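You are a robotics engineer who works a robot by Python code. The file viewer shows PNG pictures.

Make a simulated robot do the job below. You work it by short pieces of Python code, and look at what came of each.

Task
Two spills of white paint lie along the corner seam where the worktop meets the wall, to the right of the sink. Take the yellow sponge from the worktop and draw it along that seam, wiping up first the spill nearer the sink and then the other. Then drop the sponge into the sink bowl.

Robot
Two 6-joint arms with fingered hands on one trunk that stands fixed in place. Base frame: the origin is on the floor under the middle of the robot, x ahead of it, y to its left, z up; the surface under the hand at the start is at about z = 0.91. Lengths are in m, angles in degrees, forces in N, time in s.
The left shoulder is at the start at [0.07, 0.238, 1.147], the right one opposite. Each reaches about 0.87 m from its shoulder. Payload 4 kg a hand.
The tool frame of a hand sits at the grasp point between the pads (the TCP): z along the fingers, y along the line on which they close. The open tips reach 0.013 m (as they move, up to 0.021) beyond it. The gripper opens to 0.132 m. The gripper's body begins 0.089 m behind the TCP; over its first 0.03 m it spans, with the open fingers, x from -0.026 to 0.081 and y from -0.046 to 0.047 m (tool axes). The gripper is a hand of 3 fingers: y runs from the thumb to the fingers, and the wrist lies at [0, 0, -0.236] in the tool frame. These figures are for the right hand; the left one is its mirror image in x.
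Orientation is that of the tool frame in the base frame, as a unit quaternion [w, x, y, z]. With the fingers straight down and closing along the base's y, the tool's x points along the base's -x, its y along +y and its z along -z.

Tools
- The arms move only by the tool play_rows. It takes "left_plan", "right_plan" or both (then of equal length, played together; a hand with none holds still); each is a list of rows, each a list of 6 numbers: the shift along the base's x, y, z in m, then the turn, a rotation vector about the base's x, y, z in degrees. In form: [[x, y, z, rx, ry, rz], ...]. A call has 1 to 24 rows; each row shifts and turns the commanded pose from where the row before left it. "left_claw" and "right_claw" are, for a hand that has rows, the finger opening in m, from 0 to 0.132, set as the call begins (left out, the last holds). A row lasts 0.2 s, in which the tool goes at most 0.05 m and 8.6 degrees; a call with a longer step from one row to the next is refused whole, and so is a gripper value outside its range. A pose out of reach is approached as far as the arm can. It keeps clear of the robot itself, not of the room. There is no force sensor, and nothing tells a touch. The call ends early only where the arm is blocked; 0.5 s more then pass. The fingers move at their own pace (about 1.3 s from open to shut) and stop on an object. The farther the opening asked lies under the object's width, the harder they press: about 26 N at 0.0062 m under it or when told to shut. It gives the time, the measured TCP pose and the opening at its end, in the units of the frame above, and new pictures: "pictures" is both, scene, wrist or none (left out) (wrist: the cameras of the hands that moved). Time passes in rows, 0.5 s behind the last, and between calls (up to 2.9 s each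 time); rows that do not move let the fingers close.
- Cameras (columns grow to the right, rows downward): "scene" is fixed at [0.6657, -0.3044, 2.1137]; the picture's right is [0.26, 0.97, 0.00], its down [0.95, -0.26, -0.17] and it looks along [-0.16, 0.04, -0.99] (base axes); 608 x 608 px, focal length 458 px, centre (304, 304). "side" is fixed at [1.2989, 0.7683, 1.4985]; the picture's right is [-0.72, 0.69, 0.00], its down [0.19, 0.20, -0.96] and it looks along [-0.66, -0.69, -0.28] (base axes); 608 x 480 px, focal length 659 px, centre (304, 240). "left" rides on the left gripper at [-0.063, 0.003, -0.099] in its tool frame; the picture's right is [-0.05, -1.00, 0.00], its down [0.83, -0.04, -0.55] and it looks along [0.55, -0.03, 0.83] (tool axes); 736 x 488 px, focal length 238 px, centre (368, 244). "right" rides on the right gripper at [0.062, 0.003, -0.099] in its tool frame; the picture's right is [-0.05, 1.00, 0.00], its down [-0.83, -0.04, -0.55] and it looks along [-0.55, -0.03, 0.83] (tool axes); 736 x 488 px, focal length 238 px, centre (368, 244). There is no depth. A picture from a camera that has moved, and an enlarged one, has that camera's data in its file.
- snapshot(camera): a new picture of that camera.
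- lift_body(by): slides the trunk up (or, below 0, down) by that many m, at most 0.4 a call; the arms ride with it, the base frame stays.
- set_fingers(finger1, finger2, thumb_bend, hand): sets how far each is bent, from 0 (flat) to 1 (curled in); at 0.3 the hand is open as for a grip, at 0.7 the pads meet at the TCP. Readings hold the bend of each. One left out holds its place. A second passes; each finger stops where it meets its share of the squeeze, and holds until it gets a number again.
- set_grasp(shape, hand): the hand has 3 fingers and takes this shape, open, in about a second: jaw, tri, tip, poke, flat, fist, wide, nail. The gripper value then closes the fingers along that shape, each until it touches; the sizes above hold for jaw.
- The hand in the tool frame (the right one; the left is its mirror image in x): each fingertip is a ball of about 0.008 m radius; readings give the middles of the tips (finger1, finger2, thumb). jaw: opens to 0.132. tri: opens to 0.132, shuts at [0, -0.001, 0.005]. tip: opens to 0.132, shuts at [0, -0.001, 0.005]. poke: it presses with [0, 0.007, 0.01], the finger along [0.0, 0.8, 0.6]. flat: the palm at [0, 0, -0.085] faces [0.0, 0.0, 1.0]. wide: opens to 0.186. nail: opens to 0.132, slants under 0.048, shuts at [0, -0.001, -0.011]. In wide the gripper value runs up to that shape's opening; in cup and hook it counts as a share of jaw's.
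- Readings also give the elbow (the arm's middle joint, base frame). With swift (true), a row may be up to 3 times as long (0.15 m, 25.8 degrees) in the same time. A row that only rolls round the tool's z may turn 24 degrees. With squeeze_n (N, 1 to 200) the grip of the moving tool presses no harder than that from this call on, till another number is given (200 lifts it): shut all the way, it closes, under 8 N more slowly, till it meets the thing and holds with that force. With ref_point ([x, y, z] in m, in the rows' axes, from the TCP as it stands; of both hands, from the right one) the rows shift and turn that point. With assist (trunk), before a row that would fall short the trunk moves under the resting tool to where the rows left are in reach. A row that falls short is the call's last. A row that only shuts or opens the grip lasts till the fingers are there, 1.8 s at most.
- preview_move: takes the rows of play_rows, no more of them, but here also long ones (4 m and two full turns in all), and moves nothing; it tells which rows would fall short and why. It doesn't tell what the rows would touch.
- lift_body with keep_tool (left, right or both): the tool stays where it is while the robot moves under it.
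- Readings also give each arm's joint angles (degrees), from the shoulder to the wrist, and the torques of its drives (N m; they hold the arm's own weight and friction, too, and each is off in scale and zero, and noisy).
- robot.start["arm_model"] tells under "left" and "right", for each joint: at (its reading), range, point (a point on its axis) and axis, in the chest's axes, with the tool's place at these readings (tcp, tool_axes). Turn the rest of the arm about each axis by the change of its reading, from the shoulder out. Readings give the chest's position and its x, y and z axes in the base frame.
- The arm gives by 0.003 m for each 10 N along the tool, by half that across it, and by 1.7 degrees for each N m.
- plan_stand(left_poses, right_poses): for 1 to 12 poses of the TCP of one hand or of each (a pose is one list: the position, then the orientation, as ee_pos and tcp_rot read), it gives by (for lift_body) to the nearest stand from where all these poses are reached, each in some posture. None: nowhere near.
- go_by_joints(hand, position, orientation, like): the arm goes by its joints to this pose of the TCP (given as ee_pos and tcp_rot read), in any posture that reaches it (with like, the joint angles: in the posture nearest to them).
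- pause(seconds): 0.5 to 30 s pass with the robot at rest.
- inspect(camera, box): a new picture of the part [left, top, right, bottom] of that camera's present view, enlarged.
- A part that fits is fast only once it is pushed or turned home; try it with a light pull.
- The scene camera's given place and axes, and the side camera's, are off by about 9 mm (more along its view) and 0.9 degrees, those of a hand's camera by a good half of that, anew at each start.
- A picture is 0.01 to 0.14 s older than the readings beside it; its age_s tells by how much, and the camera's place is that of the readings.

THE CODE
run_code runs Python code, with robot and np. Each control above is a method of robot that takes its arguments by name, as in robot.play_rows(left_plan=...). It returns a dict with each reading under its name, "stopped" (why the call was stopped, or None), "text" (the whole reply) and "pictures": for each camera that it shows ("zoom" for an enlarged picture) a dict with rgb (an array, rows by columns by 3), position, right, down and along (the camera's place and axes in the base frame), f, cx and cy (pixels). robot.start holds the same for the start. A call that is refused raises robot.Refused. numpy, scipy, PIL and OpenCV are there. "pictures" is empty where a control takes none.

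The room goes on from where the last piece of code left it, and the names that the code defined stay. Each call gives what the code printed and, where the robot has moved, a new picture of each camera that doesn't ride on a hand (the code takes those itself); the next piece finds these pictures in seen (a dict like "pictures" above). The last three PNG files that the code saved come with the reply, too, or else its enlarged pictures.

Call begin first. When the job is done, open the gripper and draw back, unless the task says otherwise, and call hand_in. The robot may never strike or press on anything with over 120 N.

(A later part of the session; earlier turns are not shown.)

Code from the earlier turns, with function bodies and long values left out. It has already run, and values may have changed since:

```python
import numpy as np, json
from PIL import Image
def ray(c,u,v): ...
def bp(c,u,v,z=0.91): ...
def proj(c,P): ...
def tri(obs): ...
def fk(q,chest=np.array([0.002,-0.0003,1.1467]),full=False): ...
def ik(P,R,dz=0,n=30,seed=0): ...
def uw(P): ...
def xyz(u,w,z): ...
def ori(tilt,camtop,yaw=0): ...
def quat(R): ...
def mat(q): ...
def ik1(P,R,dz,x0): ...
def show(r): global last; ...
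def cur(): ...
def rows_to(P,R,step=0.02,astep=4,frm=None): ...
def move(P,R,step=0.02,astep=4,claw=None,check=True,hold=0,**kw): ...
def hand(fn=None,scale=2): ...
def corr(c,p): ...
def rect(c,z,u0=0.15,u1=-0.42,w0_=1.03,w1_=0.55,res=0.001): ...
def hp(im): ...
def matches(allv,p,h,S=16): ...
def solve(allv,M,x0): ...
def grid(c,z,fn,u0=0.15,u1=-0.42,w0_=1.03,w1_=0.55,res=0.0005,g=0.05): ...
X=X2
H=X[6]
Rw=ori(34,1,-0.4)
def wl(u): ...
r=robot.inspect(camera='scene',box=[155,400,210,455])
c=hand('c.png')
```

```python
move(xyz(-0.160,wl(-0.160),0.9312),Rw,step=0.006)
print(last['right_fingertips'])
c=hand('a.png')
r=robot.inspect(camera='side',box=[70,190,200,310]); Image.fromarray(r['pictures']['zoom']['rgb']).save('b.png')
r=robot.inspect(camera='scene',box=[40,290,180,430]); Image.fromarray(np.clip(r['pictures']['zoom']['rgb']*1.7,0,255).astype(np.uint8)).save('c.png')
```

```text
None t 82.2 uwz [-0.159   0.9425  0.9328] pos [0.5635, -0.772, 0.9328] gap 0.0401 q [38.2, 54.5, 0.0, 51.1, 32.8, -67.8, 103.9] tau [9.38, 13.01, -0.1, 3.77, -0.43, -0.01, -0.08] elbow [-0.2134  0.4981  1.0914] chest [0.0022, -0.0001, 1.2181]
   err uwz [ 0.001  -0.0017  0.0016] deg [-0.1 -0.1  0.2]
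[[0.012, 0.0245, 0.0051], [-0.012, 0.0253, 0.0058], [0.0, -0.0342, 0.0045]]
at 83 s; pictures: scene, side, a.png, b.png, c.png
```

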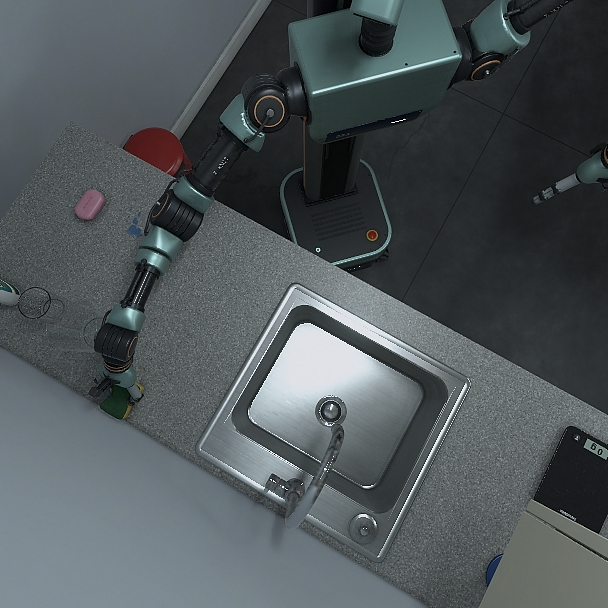

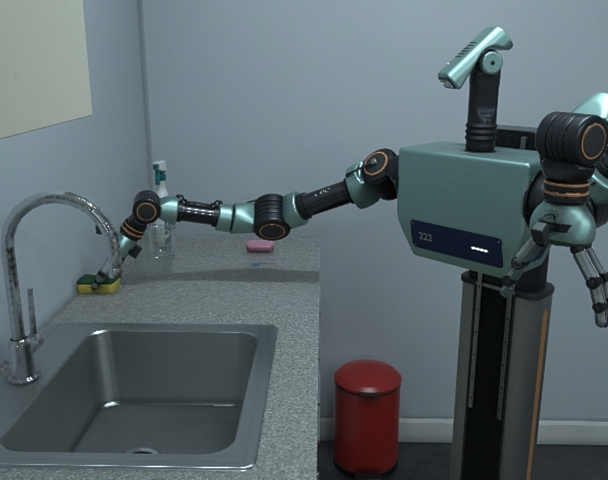

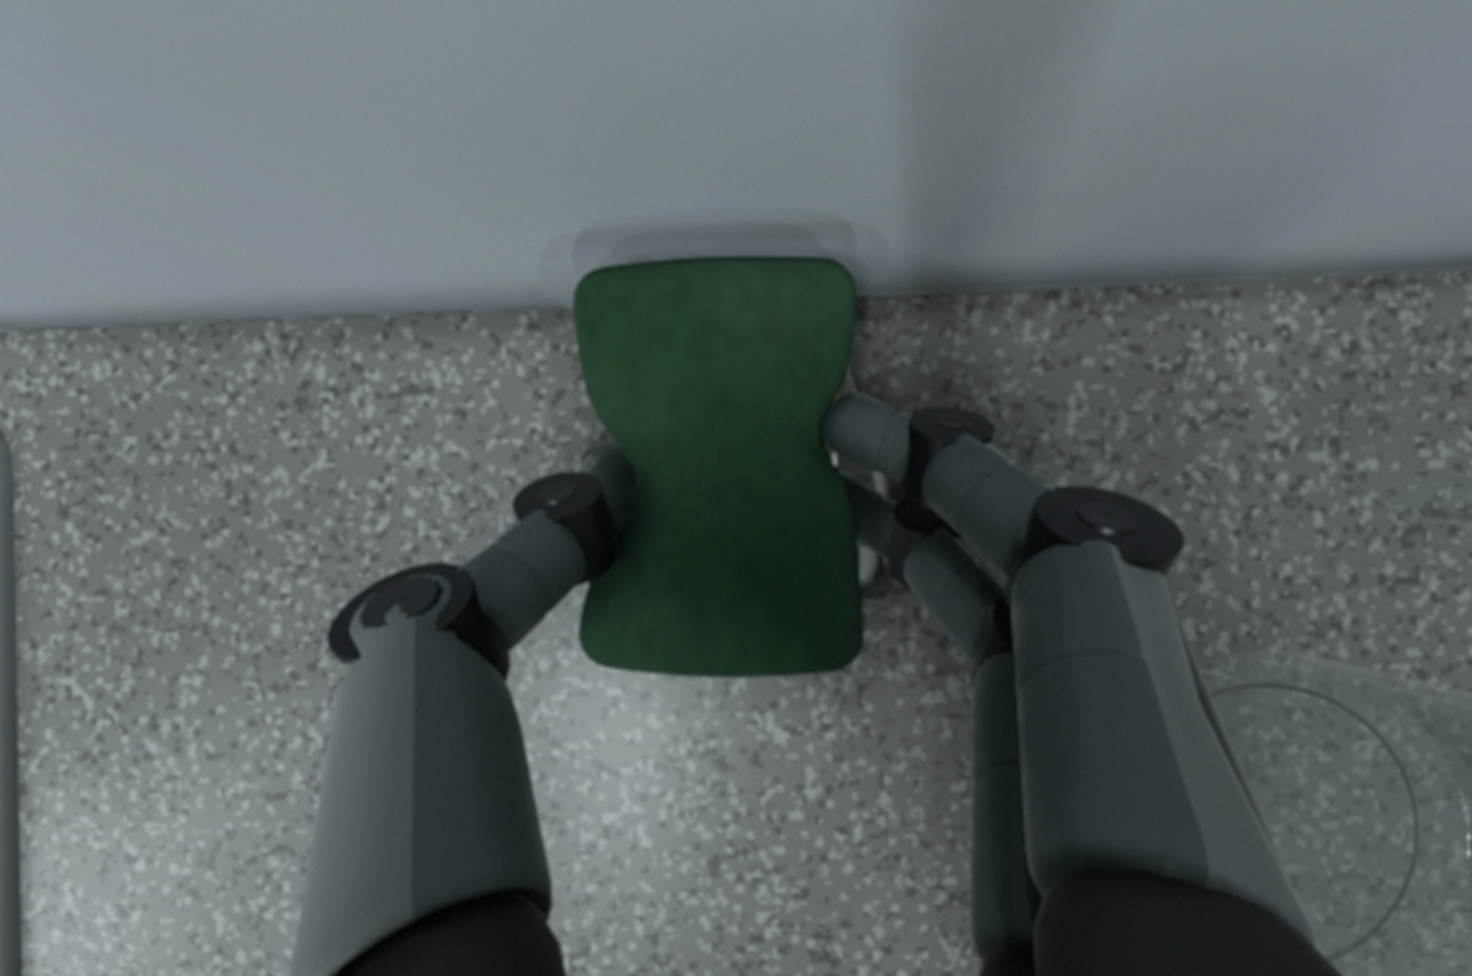

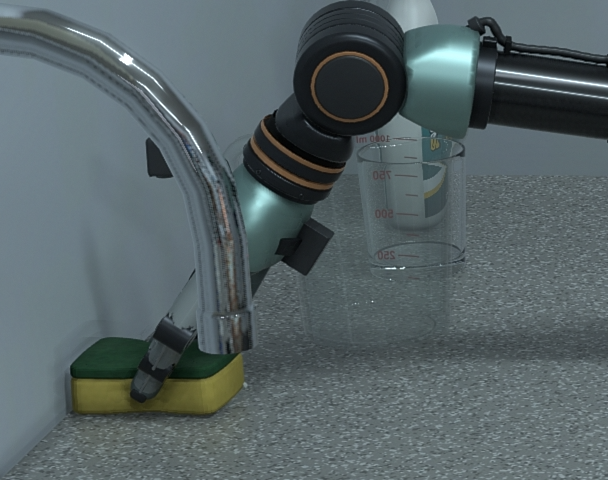

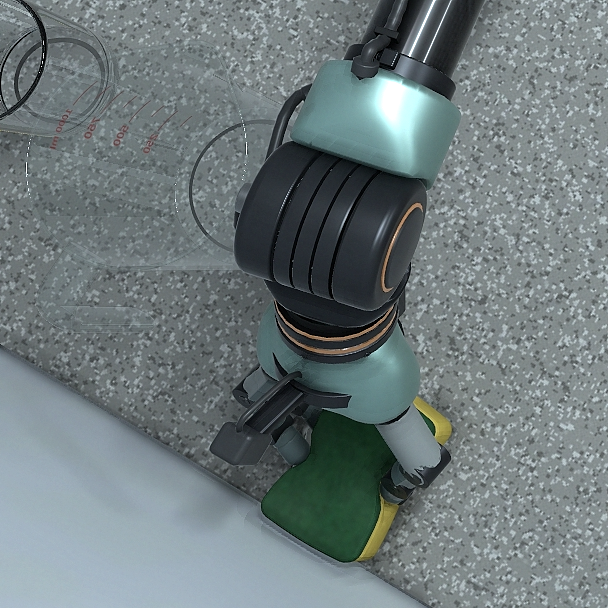

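```python
move(xyz(-0.187,wl(-0.187)-0.001,0.9312),ori(34,1,-4.5),step=0.004,astep=1)
r=robot.inspect(camera='scene',box=[40,290,180,430]); Image.fromarray(np.clip(r['pictures']['zoom']['rgb']*1.7,0,255).astype(np.uint8)).save('a.png')
move(xyz(-0.183,wl(-0.183)-0.008,0.9312),ori(34,1,-4.5),step=0.003,astep=1)
move(xyz(-0.075,wl(-0.075)-0.007,0.9312),Rw,step=0.006,astep=1)
c=hand('b.png')
r=robot.inspect(camera='scene',box=[90,355,165,430]); Image.fromarray(r['pictures']['zoom']['rgb']).save('c.png')
```

```text
None t 84.6 uwz [-0.1858  0.9418  0.9338] pos [0.5443, -0.7907, 0.9338] gap 0.0401 q [36.6, 56.4, 0.0, 50.6, 33.1, -67.4, 107.4] tau [9.21, 12.4, 0.1, 2.89, -0.59, -0.1, -0.12] elbow [-0.2199  0.4939  1.0945] chest [0.0023, -0.0001, 1.2181]
   err uwz [ 0.0012 -0.0012  0.0026] deg [-0.1 -0.2 -0. ]
None t 86.0 uwz [-0.1843  0.934   0.9332] pos [0.5397, -0.7842, 0.9332] gap 0.0401 q [33.5, 57.4, 0.0, 54.3, 34.3, -68.2, 110.0] tau [8.08, 12.13, -0.07, 3.72, 0.03, -0.48, -0.07] elbow [-0.2317  0.492   1.0928] chest [0.003, -0.0005, 1.2199]
   err uwz [-0.0013 -0.002   0.002 ] deg [-0.3 -0.1  0. ]
None t 90.3 uwz [-0.0776  0.937   0.9327] pos [0.6164, -0.71, 0.9327] gap 0.0395 q [43.7, 45.0, 0.0, 53.4, 20.4, -72.2, 109.1] tau [12.21, 7.19, 0.02, 4.98, 0.1, 0.08, 0.0] elbow [-0.1612  0.5012  1.0749] chest [0.0028, -0.0002, 1.2199]
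   err uwz [-0.0026 -0.0008  0.0015] deg [-0.6  0.4 -0. ]
at 90 s; pictures: scene, side, a.png, b.png, c.png
```

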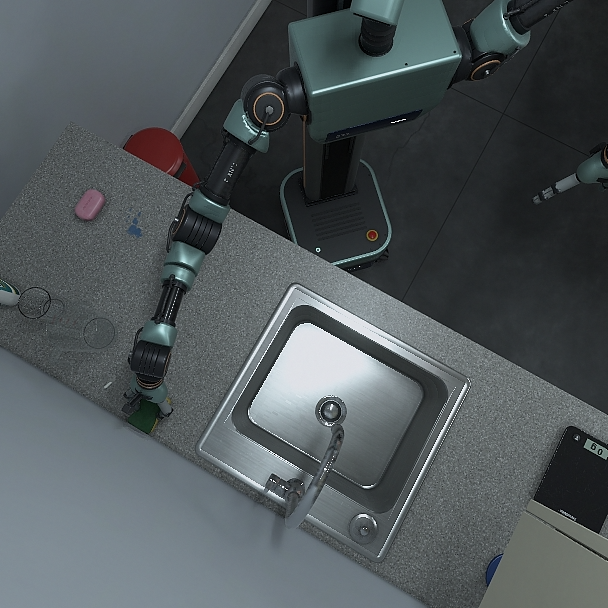

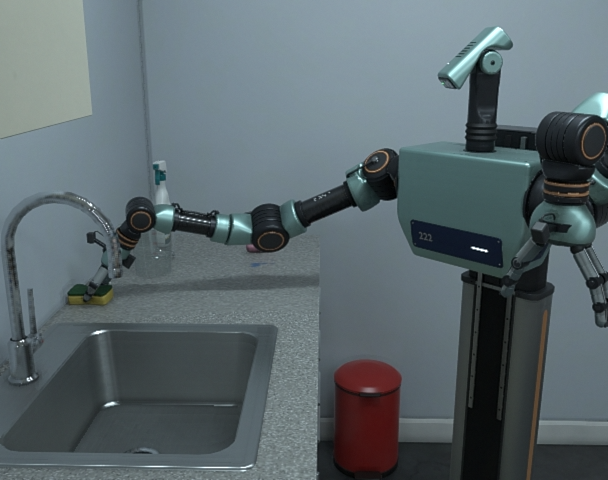

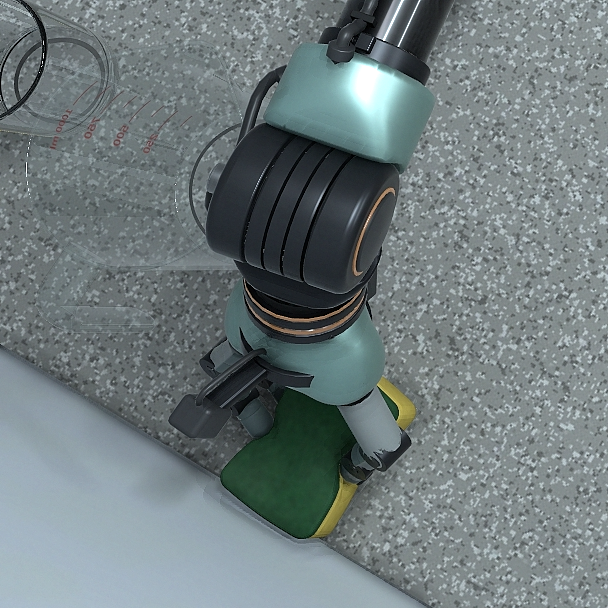

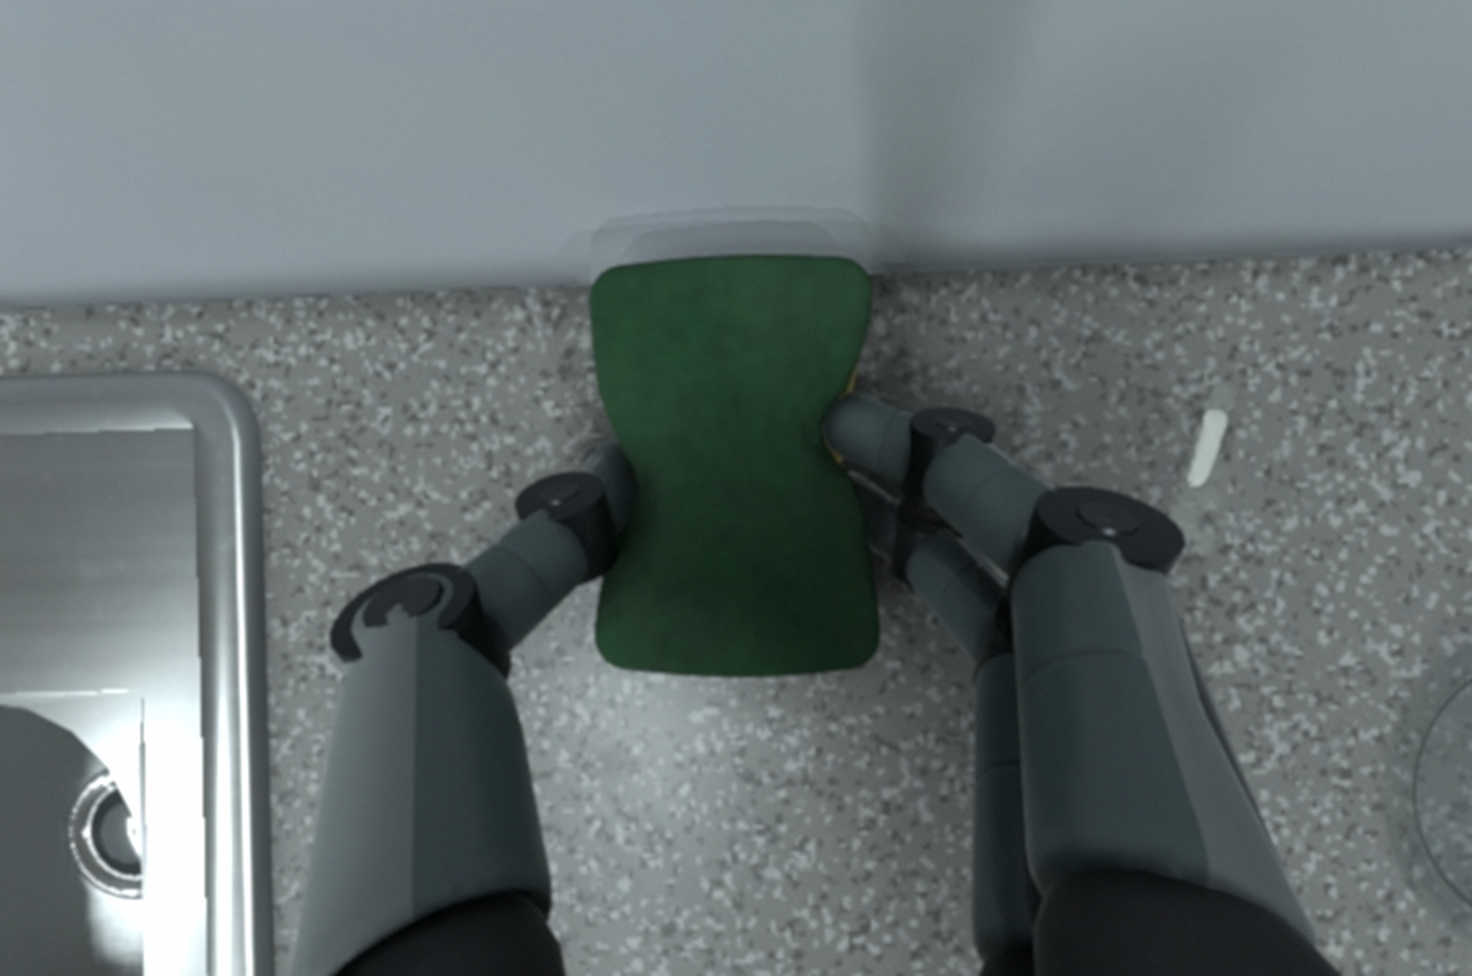

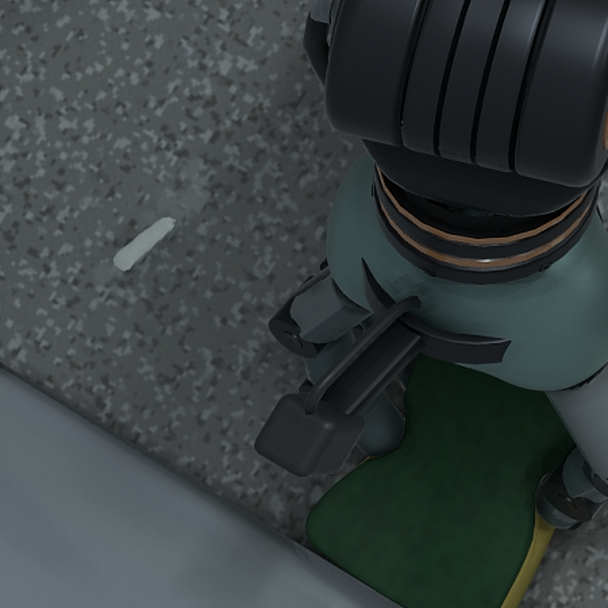

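```python
move(xyz(-0.07,0.925,0.955),Rw,step=0.005)
move(xyz(-0.09,0.83,0.975),ori(40,1,0),step=0.012)
c=hand('a.png')
zz=robot.inspect(camera='right',box=[400,70,620,216])['pictures']['zoom']
grid(corr(zz,X),H,'b.png',u0=-0.11,u1=-0.26,w0_=1.0,w1_=0.87,res=0.00015,g=0.02)
zs=robot.inspect(camera='scene',box=[85,355,160,430])['pictures']['zoom']; Image.fromarray(zs['rgb']).save('c.png')
```

```text
None t 91.8 uwz [-0.0694  0.9234  0.9564] pos [0.6124, -0.6946, 0.9564] gap 0.0393 q [41.4, 46.5, 0.0, 61.0, 21.9, -77.5, 111.9] tau [12.79, 10.61, 0.04, 4.6, -0.31, 0.33, -0.09] elbow [-0.1704  0.4986  1.0722] chest [0.0033, -0.0005, 1.2199]
   err uwz [ 0.0006 -0.0016  0.0014] deg [-0.4  0.2  0.1]
None t 94.2 uwz [-0.0884  0.8282  0.9751] pos [0.531, -0.6417, 0.9751] gap 0.0393 q [2.7, 75.1, 0.0, 97.9, 42.7, -70.6, 146.4] tau [8.34, 15.18, -0.01, 1.44, -0.73, 0.15, -0.08] elbow [-0.3206  0.457   1.1388] chest [0.0026, -0.0006, 1.2199]
   err uwz [ 0.0016 -0.0018  0.0001] deg [-0.3  0.1 -0.1]
at 94 s; pictures: scene, side, a.png, b.png, c.png
```

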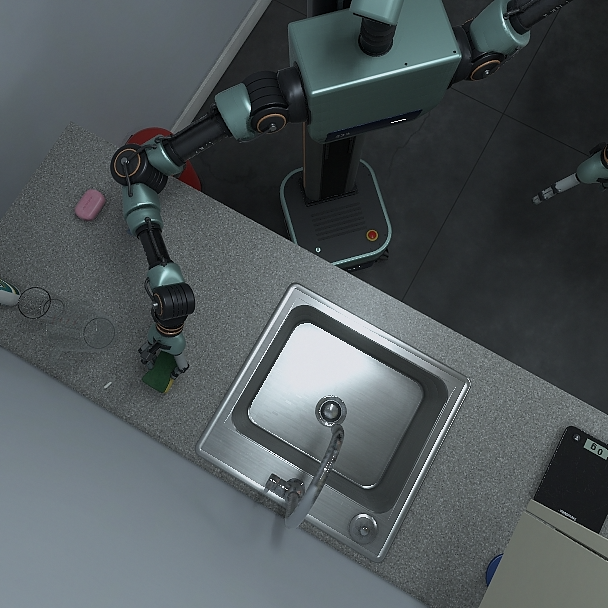

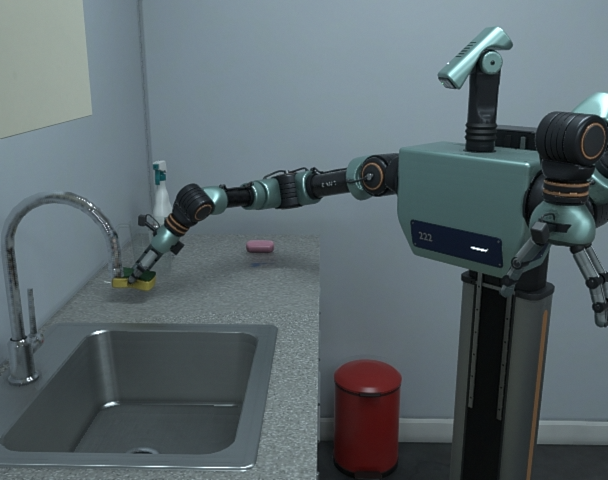

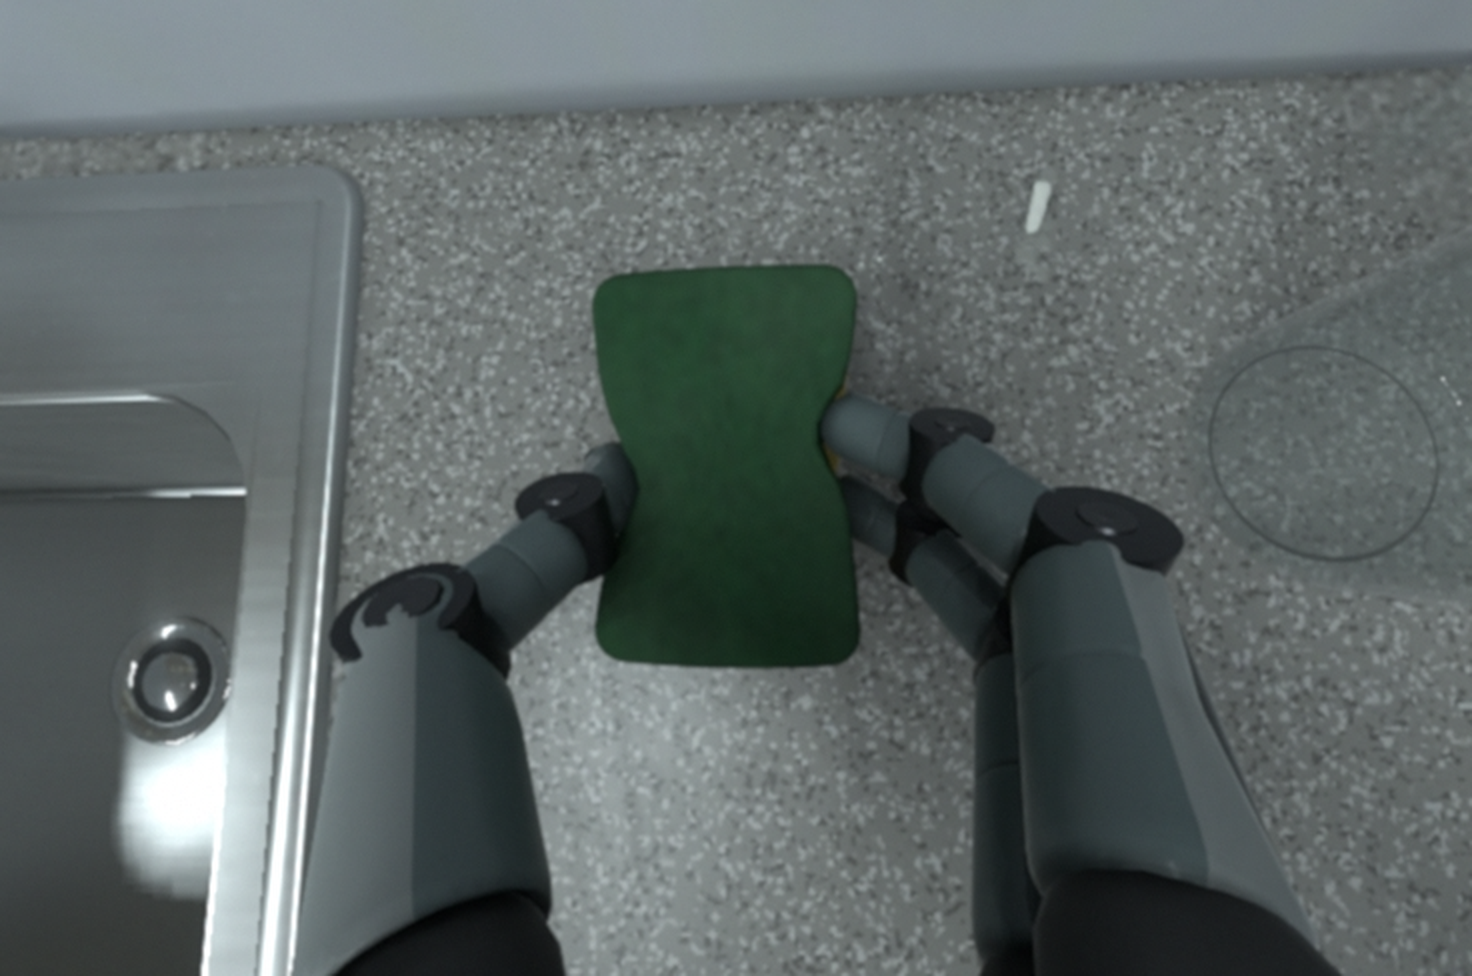

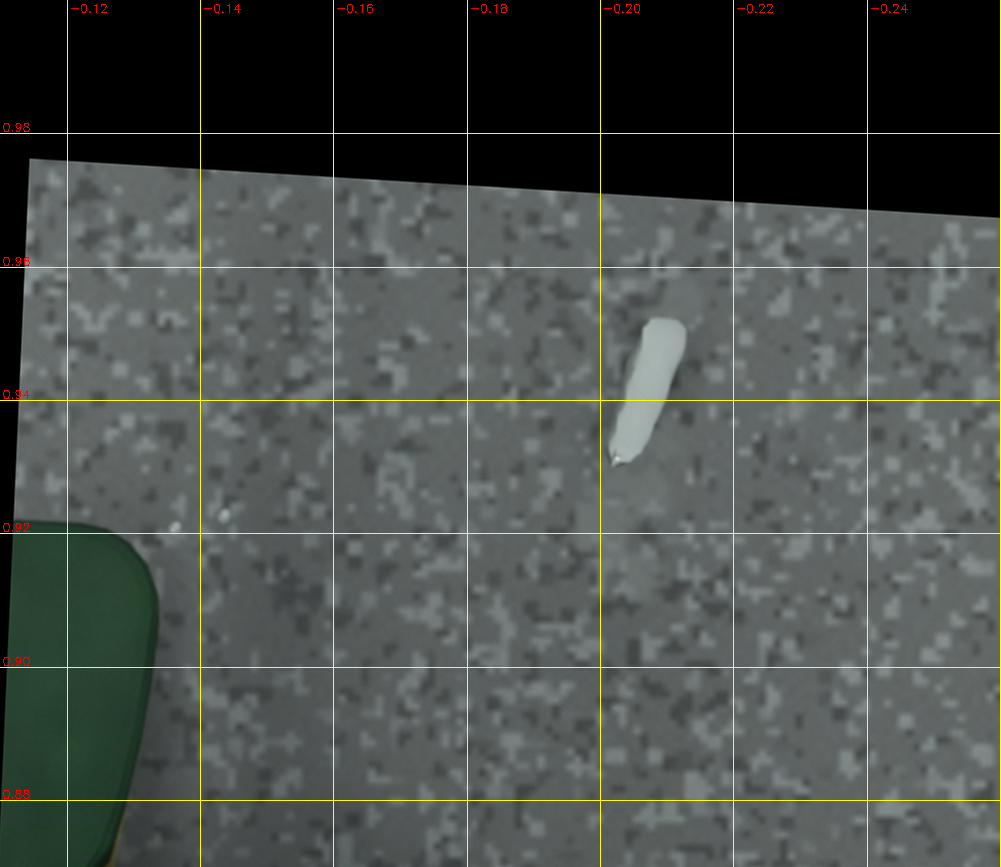

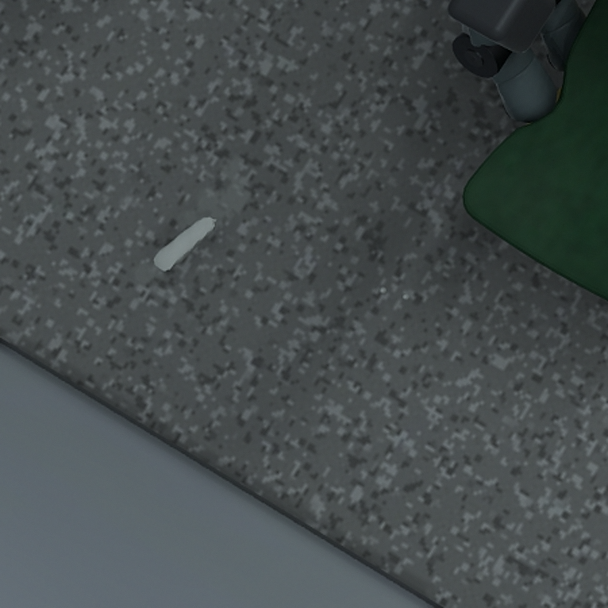

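```python
Ry=ori(34,1,-42)
move(xyz(-0.12,0.90,0.955),Ry,step=0.012,astep=4)
move(xyz(-0.175,0.921,0.950),Ry,step=0.006)
c=hand('a.png')
r=robot.inspect(camera='scene',box=[40,290,180,430]); Image.fromarray(np.clip(r['pictures']['zoom']['rgb']*1.7,0,255).astype(np.uint8)).save('b.png')
```

```text
None t 97.0 uwz [-0.12    0.8972  0.9564] pos [0.5583, -0.7125, 0.9564] gap 0.0393 q [47.6, 40.8, 0.0, 55.5, -2.4, -91.4, 147.7] tau [13.25, 9.17, 0.03, 5.59, -0.54, 0.18, -0.04] elbow [-0.1337  0.5048  1.0776] chest [0.0035, -0.0005, 1.2199]
   err uwz [-0.     -0.0028  0.0014] deg [-0.1 -0.   0.1]
None t 100.0 uwz [-0.1747  0.9194  0.9504] pos [0.536, -0.7672, 0.9504] gap 0.0393 q [49.5, 45.3, 0.0, 47.2, 0.4, -84.4, 144.0] tau [12.72, 9.95, -0.11, 5.71, -0.43, 0.13, -0.01] elbow [-0.149   0.5124  1.0961] chest [0.0035, -0.0007, 1.2199]
   err uwz [ 0.0003 -0.0016  0.0004] deg [-0.1  0.   0.3]
at 100 s; pictures: scene, side, a.png, b.png
```

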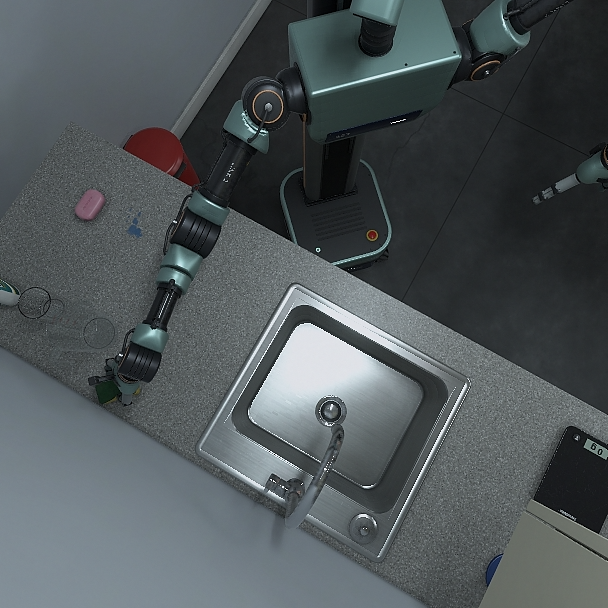

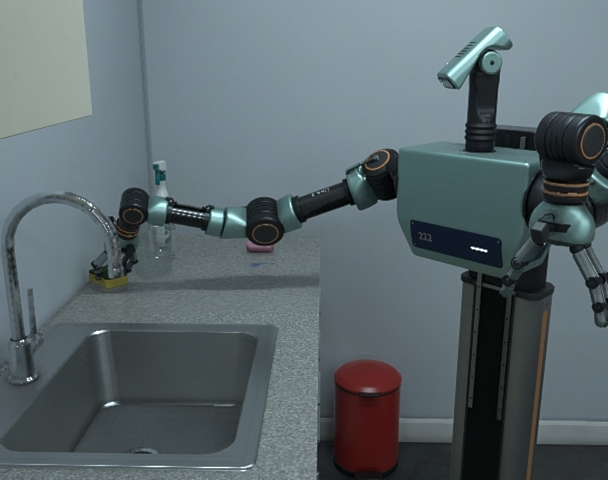

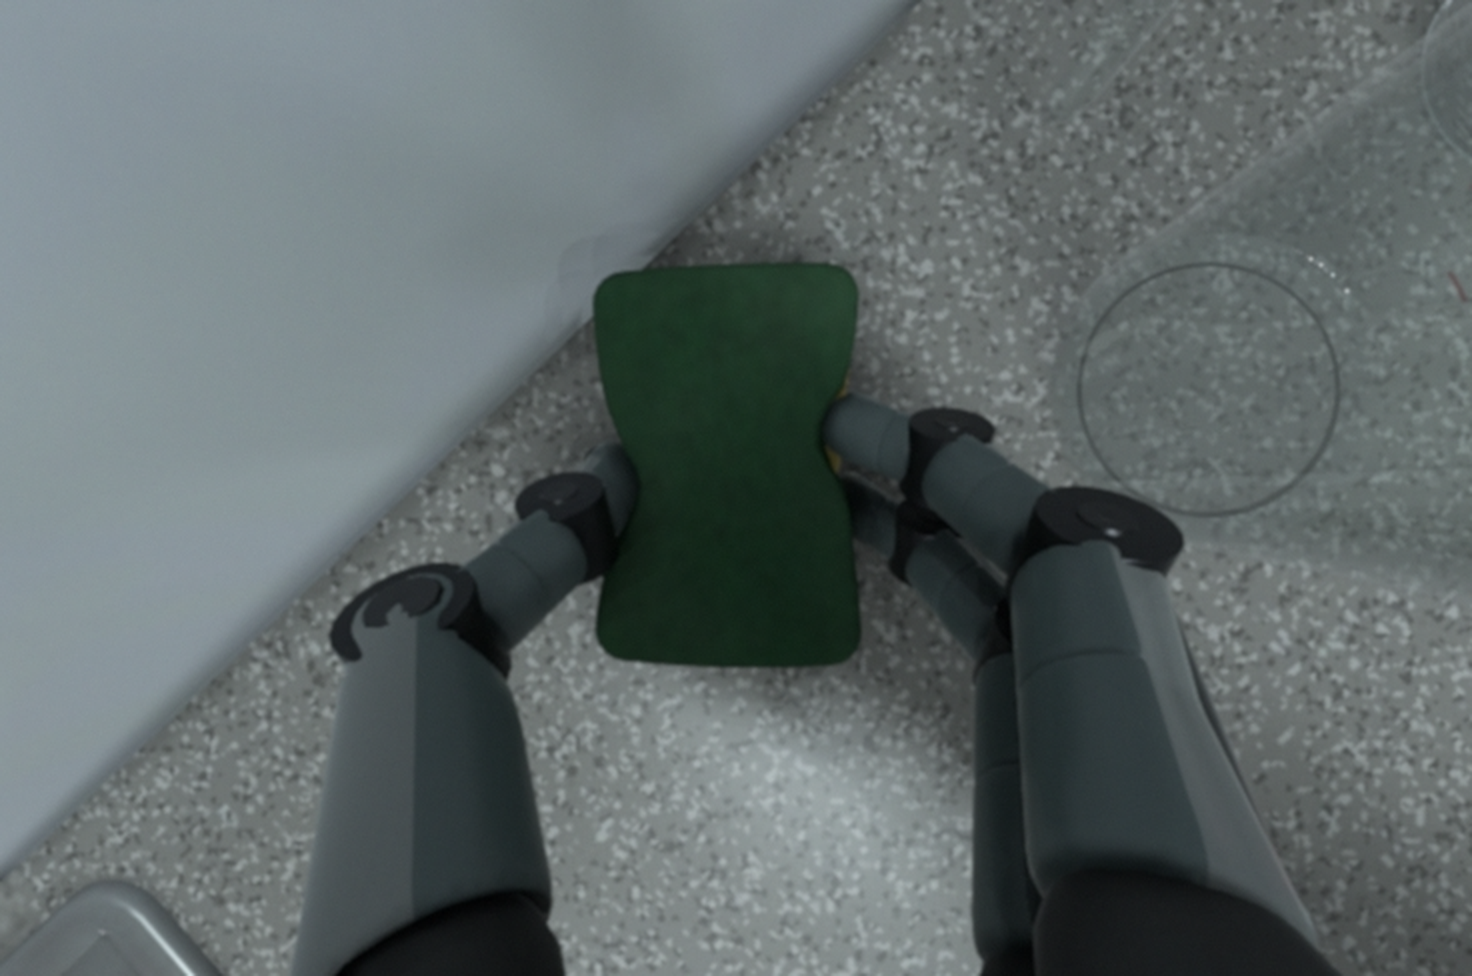

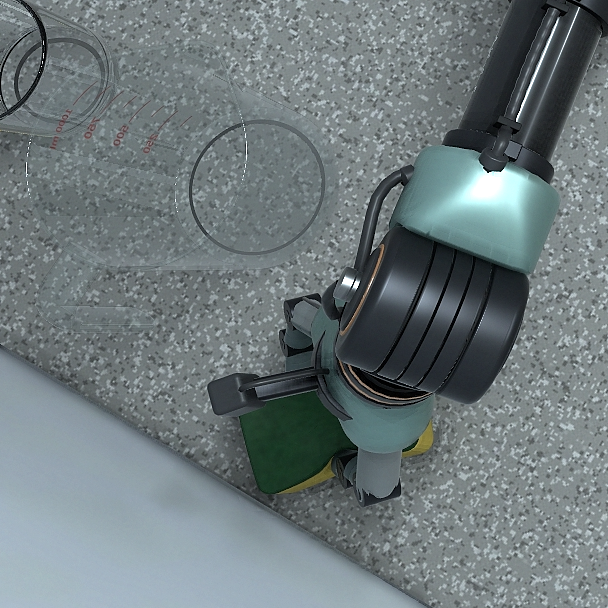

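```python
move(xyz(-0.195,0.921,0.947),Ry,step=0.004)
move(xyz(-0.195,0.921,0.9312),Ry,step=0.003,hold=4)
r=robot.inspect(camera='scene',box=[40,290,180,430]); Image.fromarray(np.clip(r['pictures']['zoom']['rgb']*1.7,0,255).astype(np.uint8)).save('a.png')
move(xyz(-0.155,0.925,0.9312),Ry,step=0.0025)
move(xyz(-0.10,0.933,0.9312),ori(34,1,-12),step=0.003,astep=1.5)
move(xyz(-0.06,0.938,0.9312),Rw,step=0.003,astep=1.5)
c=hand('b.png')
zs=robot.inspect(camera='scene',box=[85,355,160,430])['pictures']['zoom']; Image.fromarray(zs['rgb']).save('c.png')
```

```text
None t 101.5 uwz [-0.1944  0.9189  0.9485] pos [0.5219, -0.7809, 0.9485] gap 0.0393 q [47.9, 47.4, 0.0, 47.2, 2.9, -83.3, 143.3] tau [13.36, 9.74, -0.11, 5.03, -0.66, 0.27, -0.09] elbow [-0.1615  0.5098  1.0956] chest [0.0034, -0.0007, 1.2199]
   err uwz [ 0.0006 -0.0021  0.0015] deg [-0.1  0.   0.3]
None t 103.6 uwz [-0.1938  0.9179  0.9341] pos [0.5216, -0.7798, 0.9341] gap 0.0395 q [46.5, 47.1, 0.0, 46.5, 3.2, -81.6, 144.3] tau [11.07, 9.25, 0.01, 4.12, -0.27, -0.12, -0.08] elbow [-0.1663  0.5095  1.092 ] chest [0.003, -0.0, 1.2199]
   err uwz [ 0.0012 -0.0031  0.0029] deg [-0.2  0.1  0.1]
None t 107.9 uwz [-0.1555  0.9236  0.9344] pos [0.5524, -0.7563, 0.9344] gap 0.0395 q [52.3, 42.0, 0.0, 41.8, -3.5, -81.2, 145.1] tau [12.93, 6.29, 0.07, 4.81, -0.06, 0.26, -0.09] elbow [-0.1308  0.5165  1.0962] chest [0.0029, -0.0002, 1.22]
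   err uwz [-0.0005 -0.0014  0.0032] deg [-0.2  0.3  0.2]
None t 112.2 uwz [-0.1003  0.9295  0.9343] pos [0.5952, -0.721, 0.9343] gap 0.0396 q [42.5, 45.2, 0.0, 55.3, 15.1, -75.8, 121.5] tau [12.01, 7.6, 0.14, 4.6, 0.09, 0.2, -0.12] elbow [-0.1651  0.5028  1.0742] chest [0.0028, -0.0003, 1.2199]
   err uwz [-0.0003 -0.0035  0.0031] deg [-0.2 -0.   0.1]
None t 115.5 uwz [-0.0593  0.936   0.9346] pos [0.6285, -0.6962, 0.9346] gap 0.0396 q [45.2, 43.0, 0.0, 53.0, 18.4, -72.7, 109.8] tau [12.16, 7.05, -0.05, 4.85, 0.12, 0.07, 0.0] elbow [-0.1454  0.5014  1.0773] chest [0.0029, -0.0002, 1.2199]
   err uwz [ 0.0007 -0.002   0.0034] deg [-0.2  0.1  0. ]
at 115 s; pictures: scene, side, a.png, b.png, c.png
```

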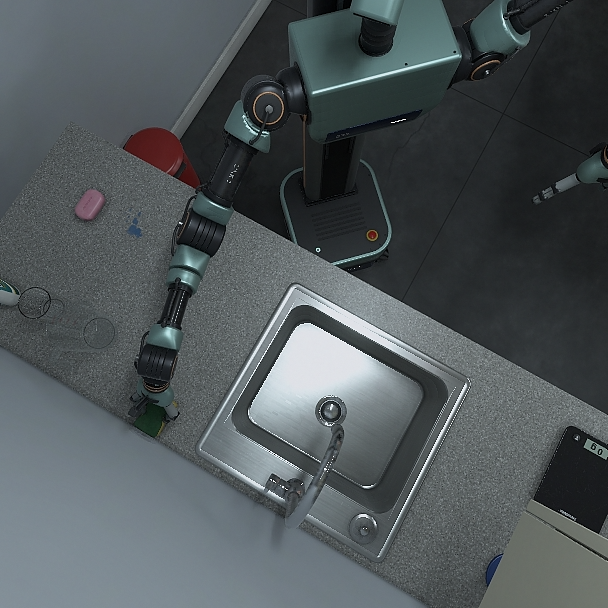

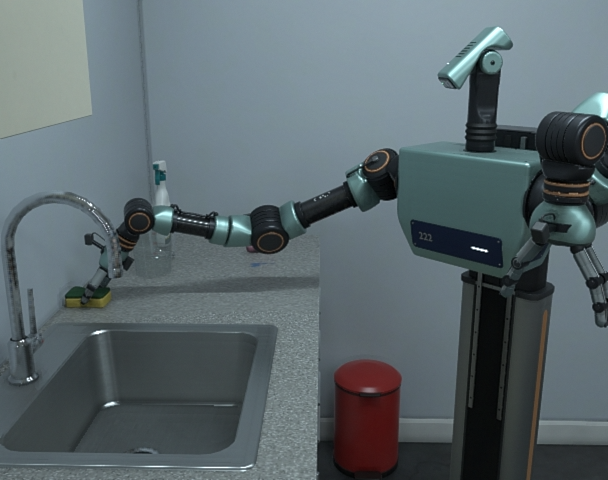

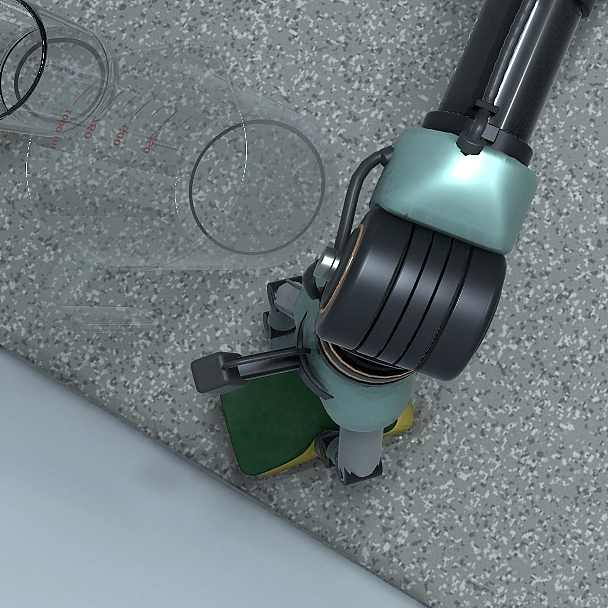

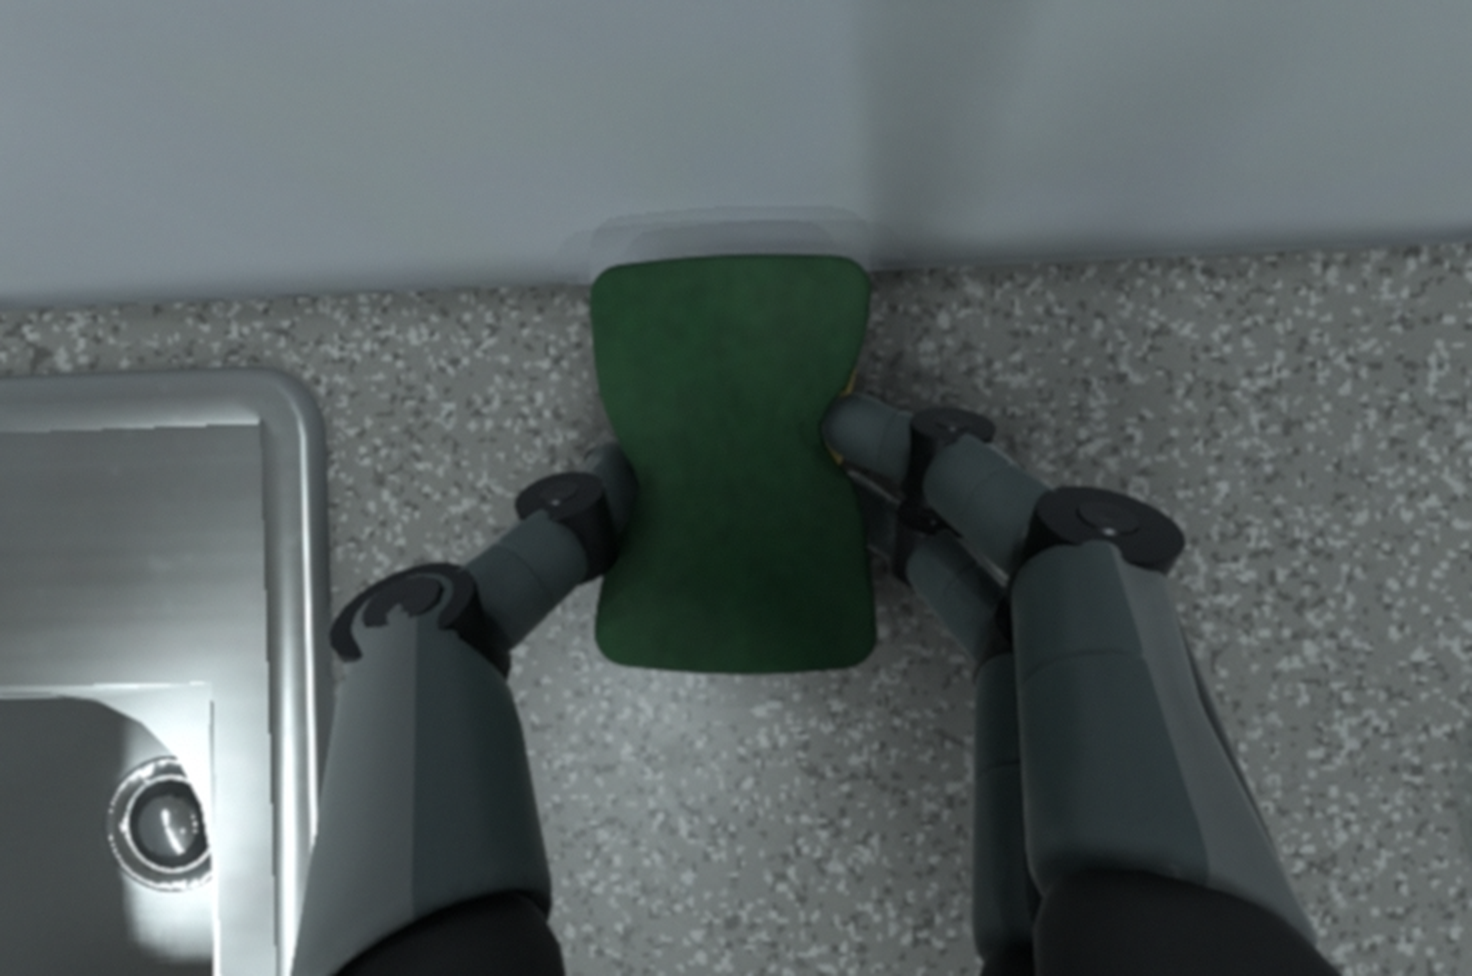

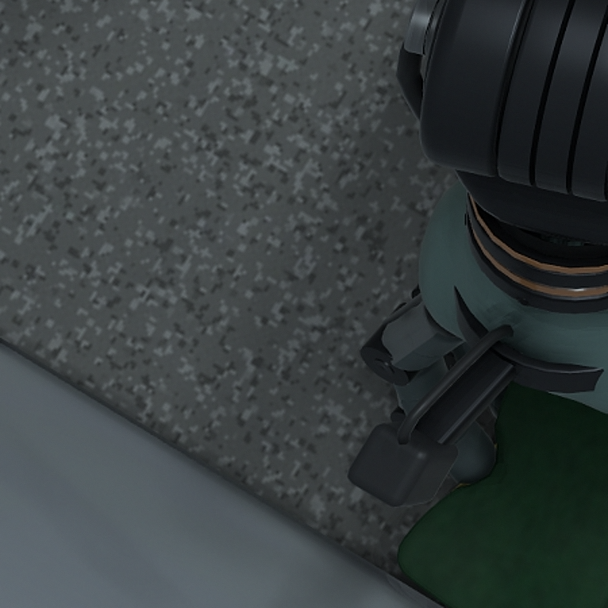

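```python
move(xyz(-0.06,0.925,0.955),Rw,step=0.005)
move(xyz(-0.07,0.80,0.98),ori(40,1,0),step=0.012)
zz=robot.inspect(camera='right',box=[250,20,420,133])['pictures']['zoom'];a=zz['rgb']
zz=robot.inspect(camera='right',box=[400,15,570,128])['pictures']['zoom'];b=zz['rgb']
Image.fromarray(np.hstack([a,b])).save('a.png')
zs1=robot.inspect(camera='scene',box=[85,355,160,430])['pictures']['zoom']
zs2=robot.inspect(camera='scene',box=[135,385,210,460])['pictures']['zoom']
Image.fromarray(np.clip(np.hstack([zs1['rgb'],zs2['rgb']])*1.6,0,255).astype(np.uint8)).save('b.png')
r=robot.inspect(camera='side',box=[40,250,160,335]); Image.fromarray(r['pictures']['zoom']['rgb']).save('c.png')
```

```text
None t 116.9 uwz [-0.059   0.9232  0.9568] pos [0.6195, -0.687, 0.9568] gap 0.0394 q [42.7, 45.1, 0.0, 60.3, 20.5, -77.8, 112.0] tau [12.97, 9.97, -0.18, 5.12, -0.3, 0.37, -0.04] elbow [-0.1616  0.4993  1.0725] chest [0.0034, -0.0005, 1.2199]
   err uwz [ 0.001  -0.0018  0.0018] deg [-0.1  0.1  0.1]
None t 120.3 uwz [-0.0699  0.7985  0.9813] pos [0.5227, -0.6077, 0.9813] gap 0.0394 q [-0.5, 78.6, 0.0, 105.1, 43.5, -72.7, 153.7] tau [7.38, 14.68, 0.05, 0.94, -0.54, 0.23, -0.03] elbow [-0.3259  0.4603  1.1556] chest [0.0029, -0.0006, 1.2199]
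   err uwz [ 0.0001 -0.0015  0.0013] deg [-0.2  0.1  0.1]
at 120 s; pictures: scene, side, a.png, b.png, c.png
```

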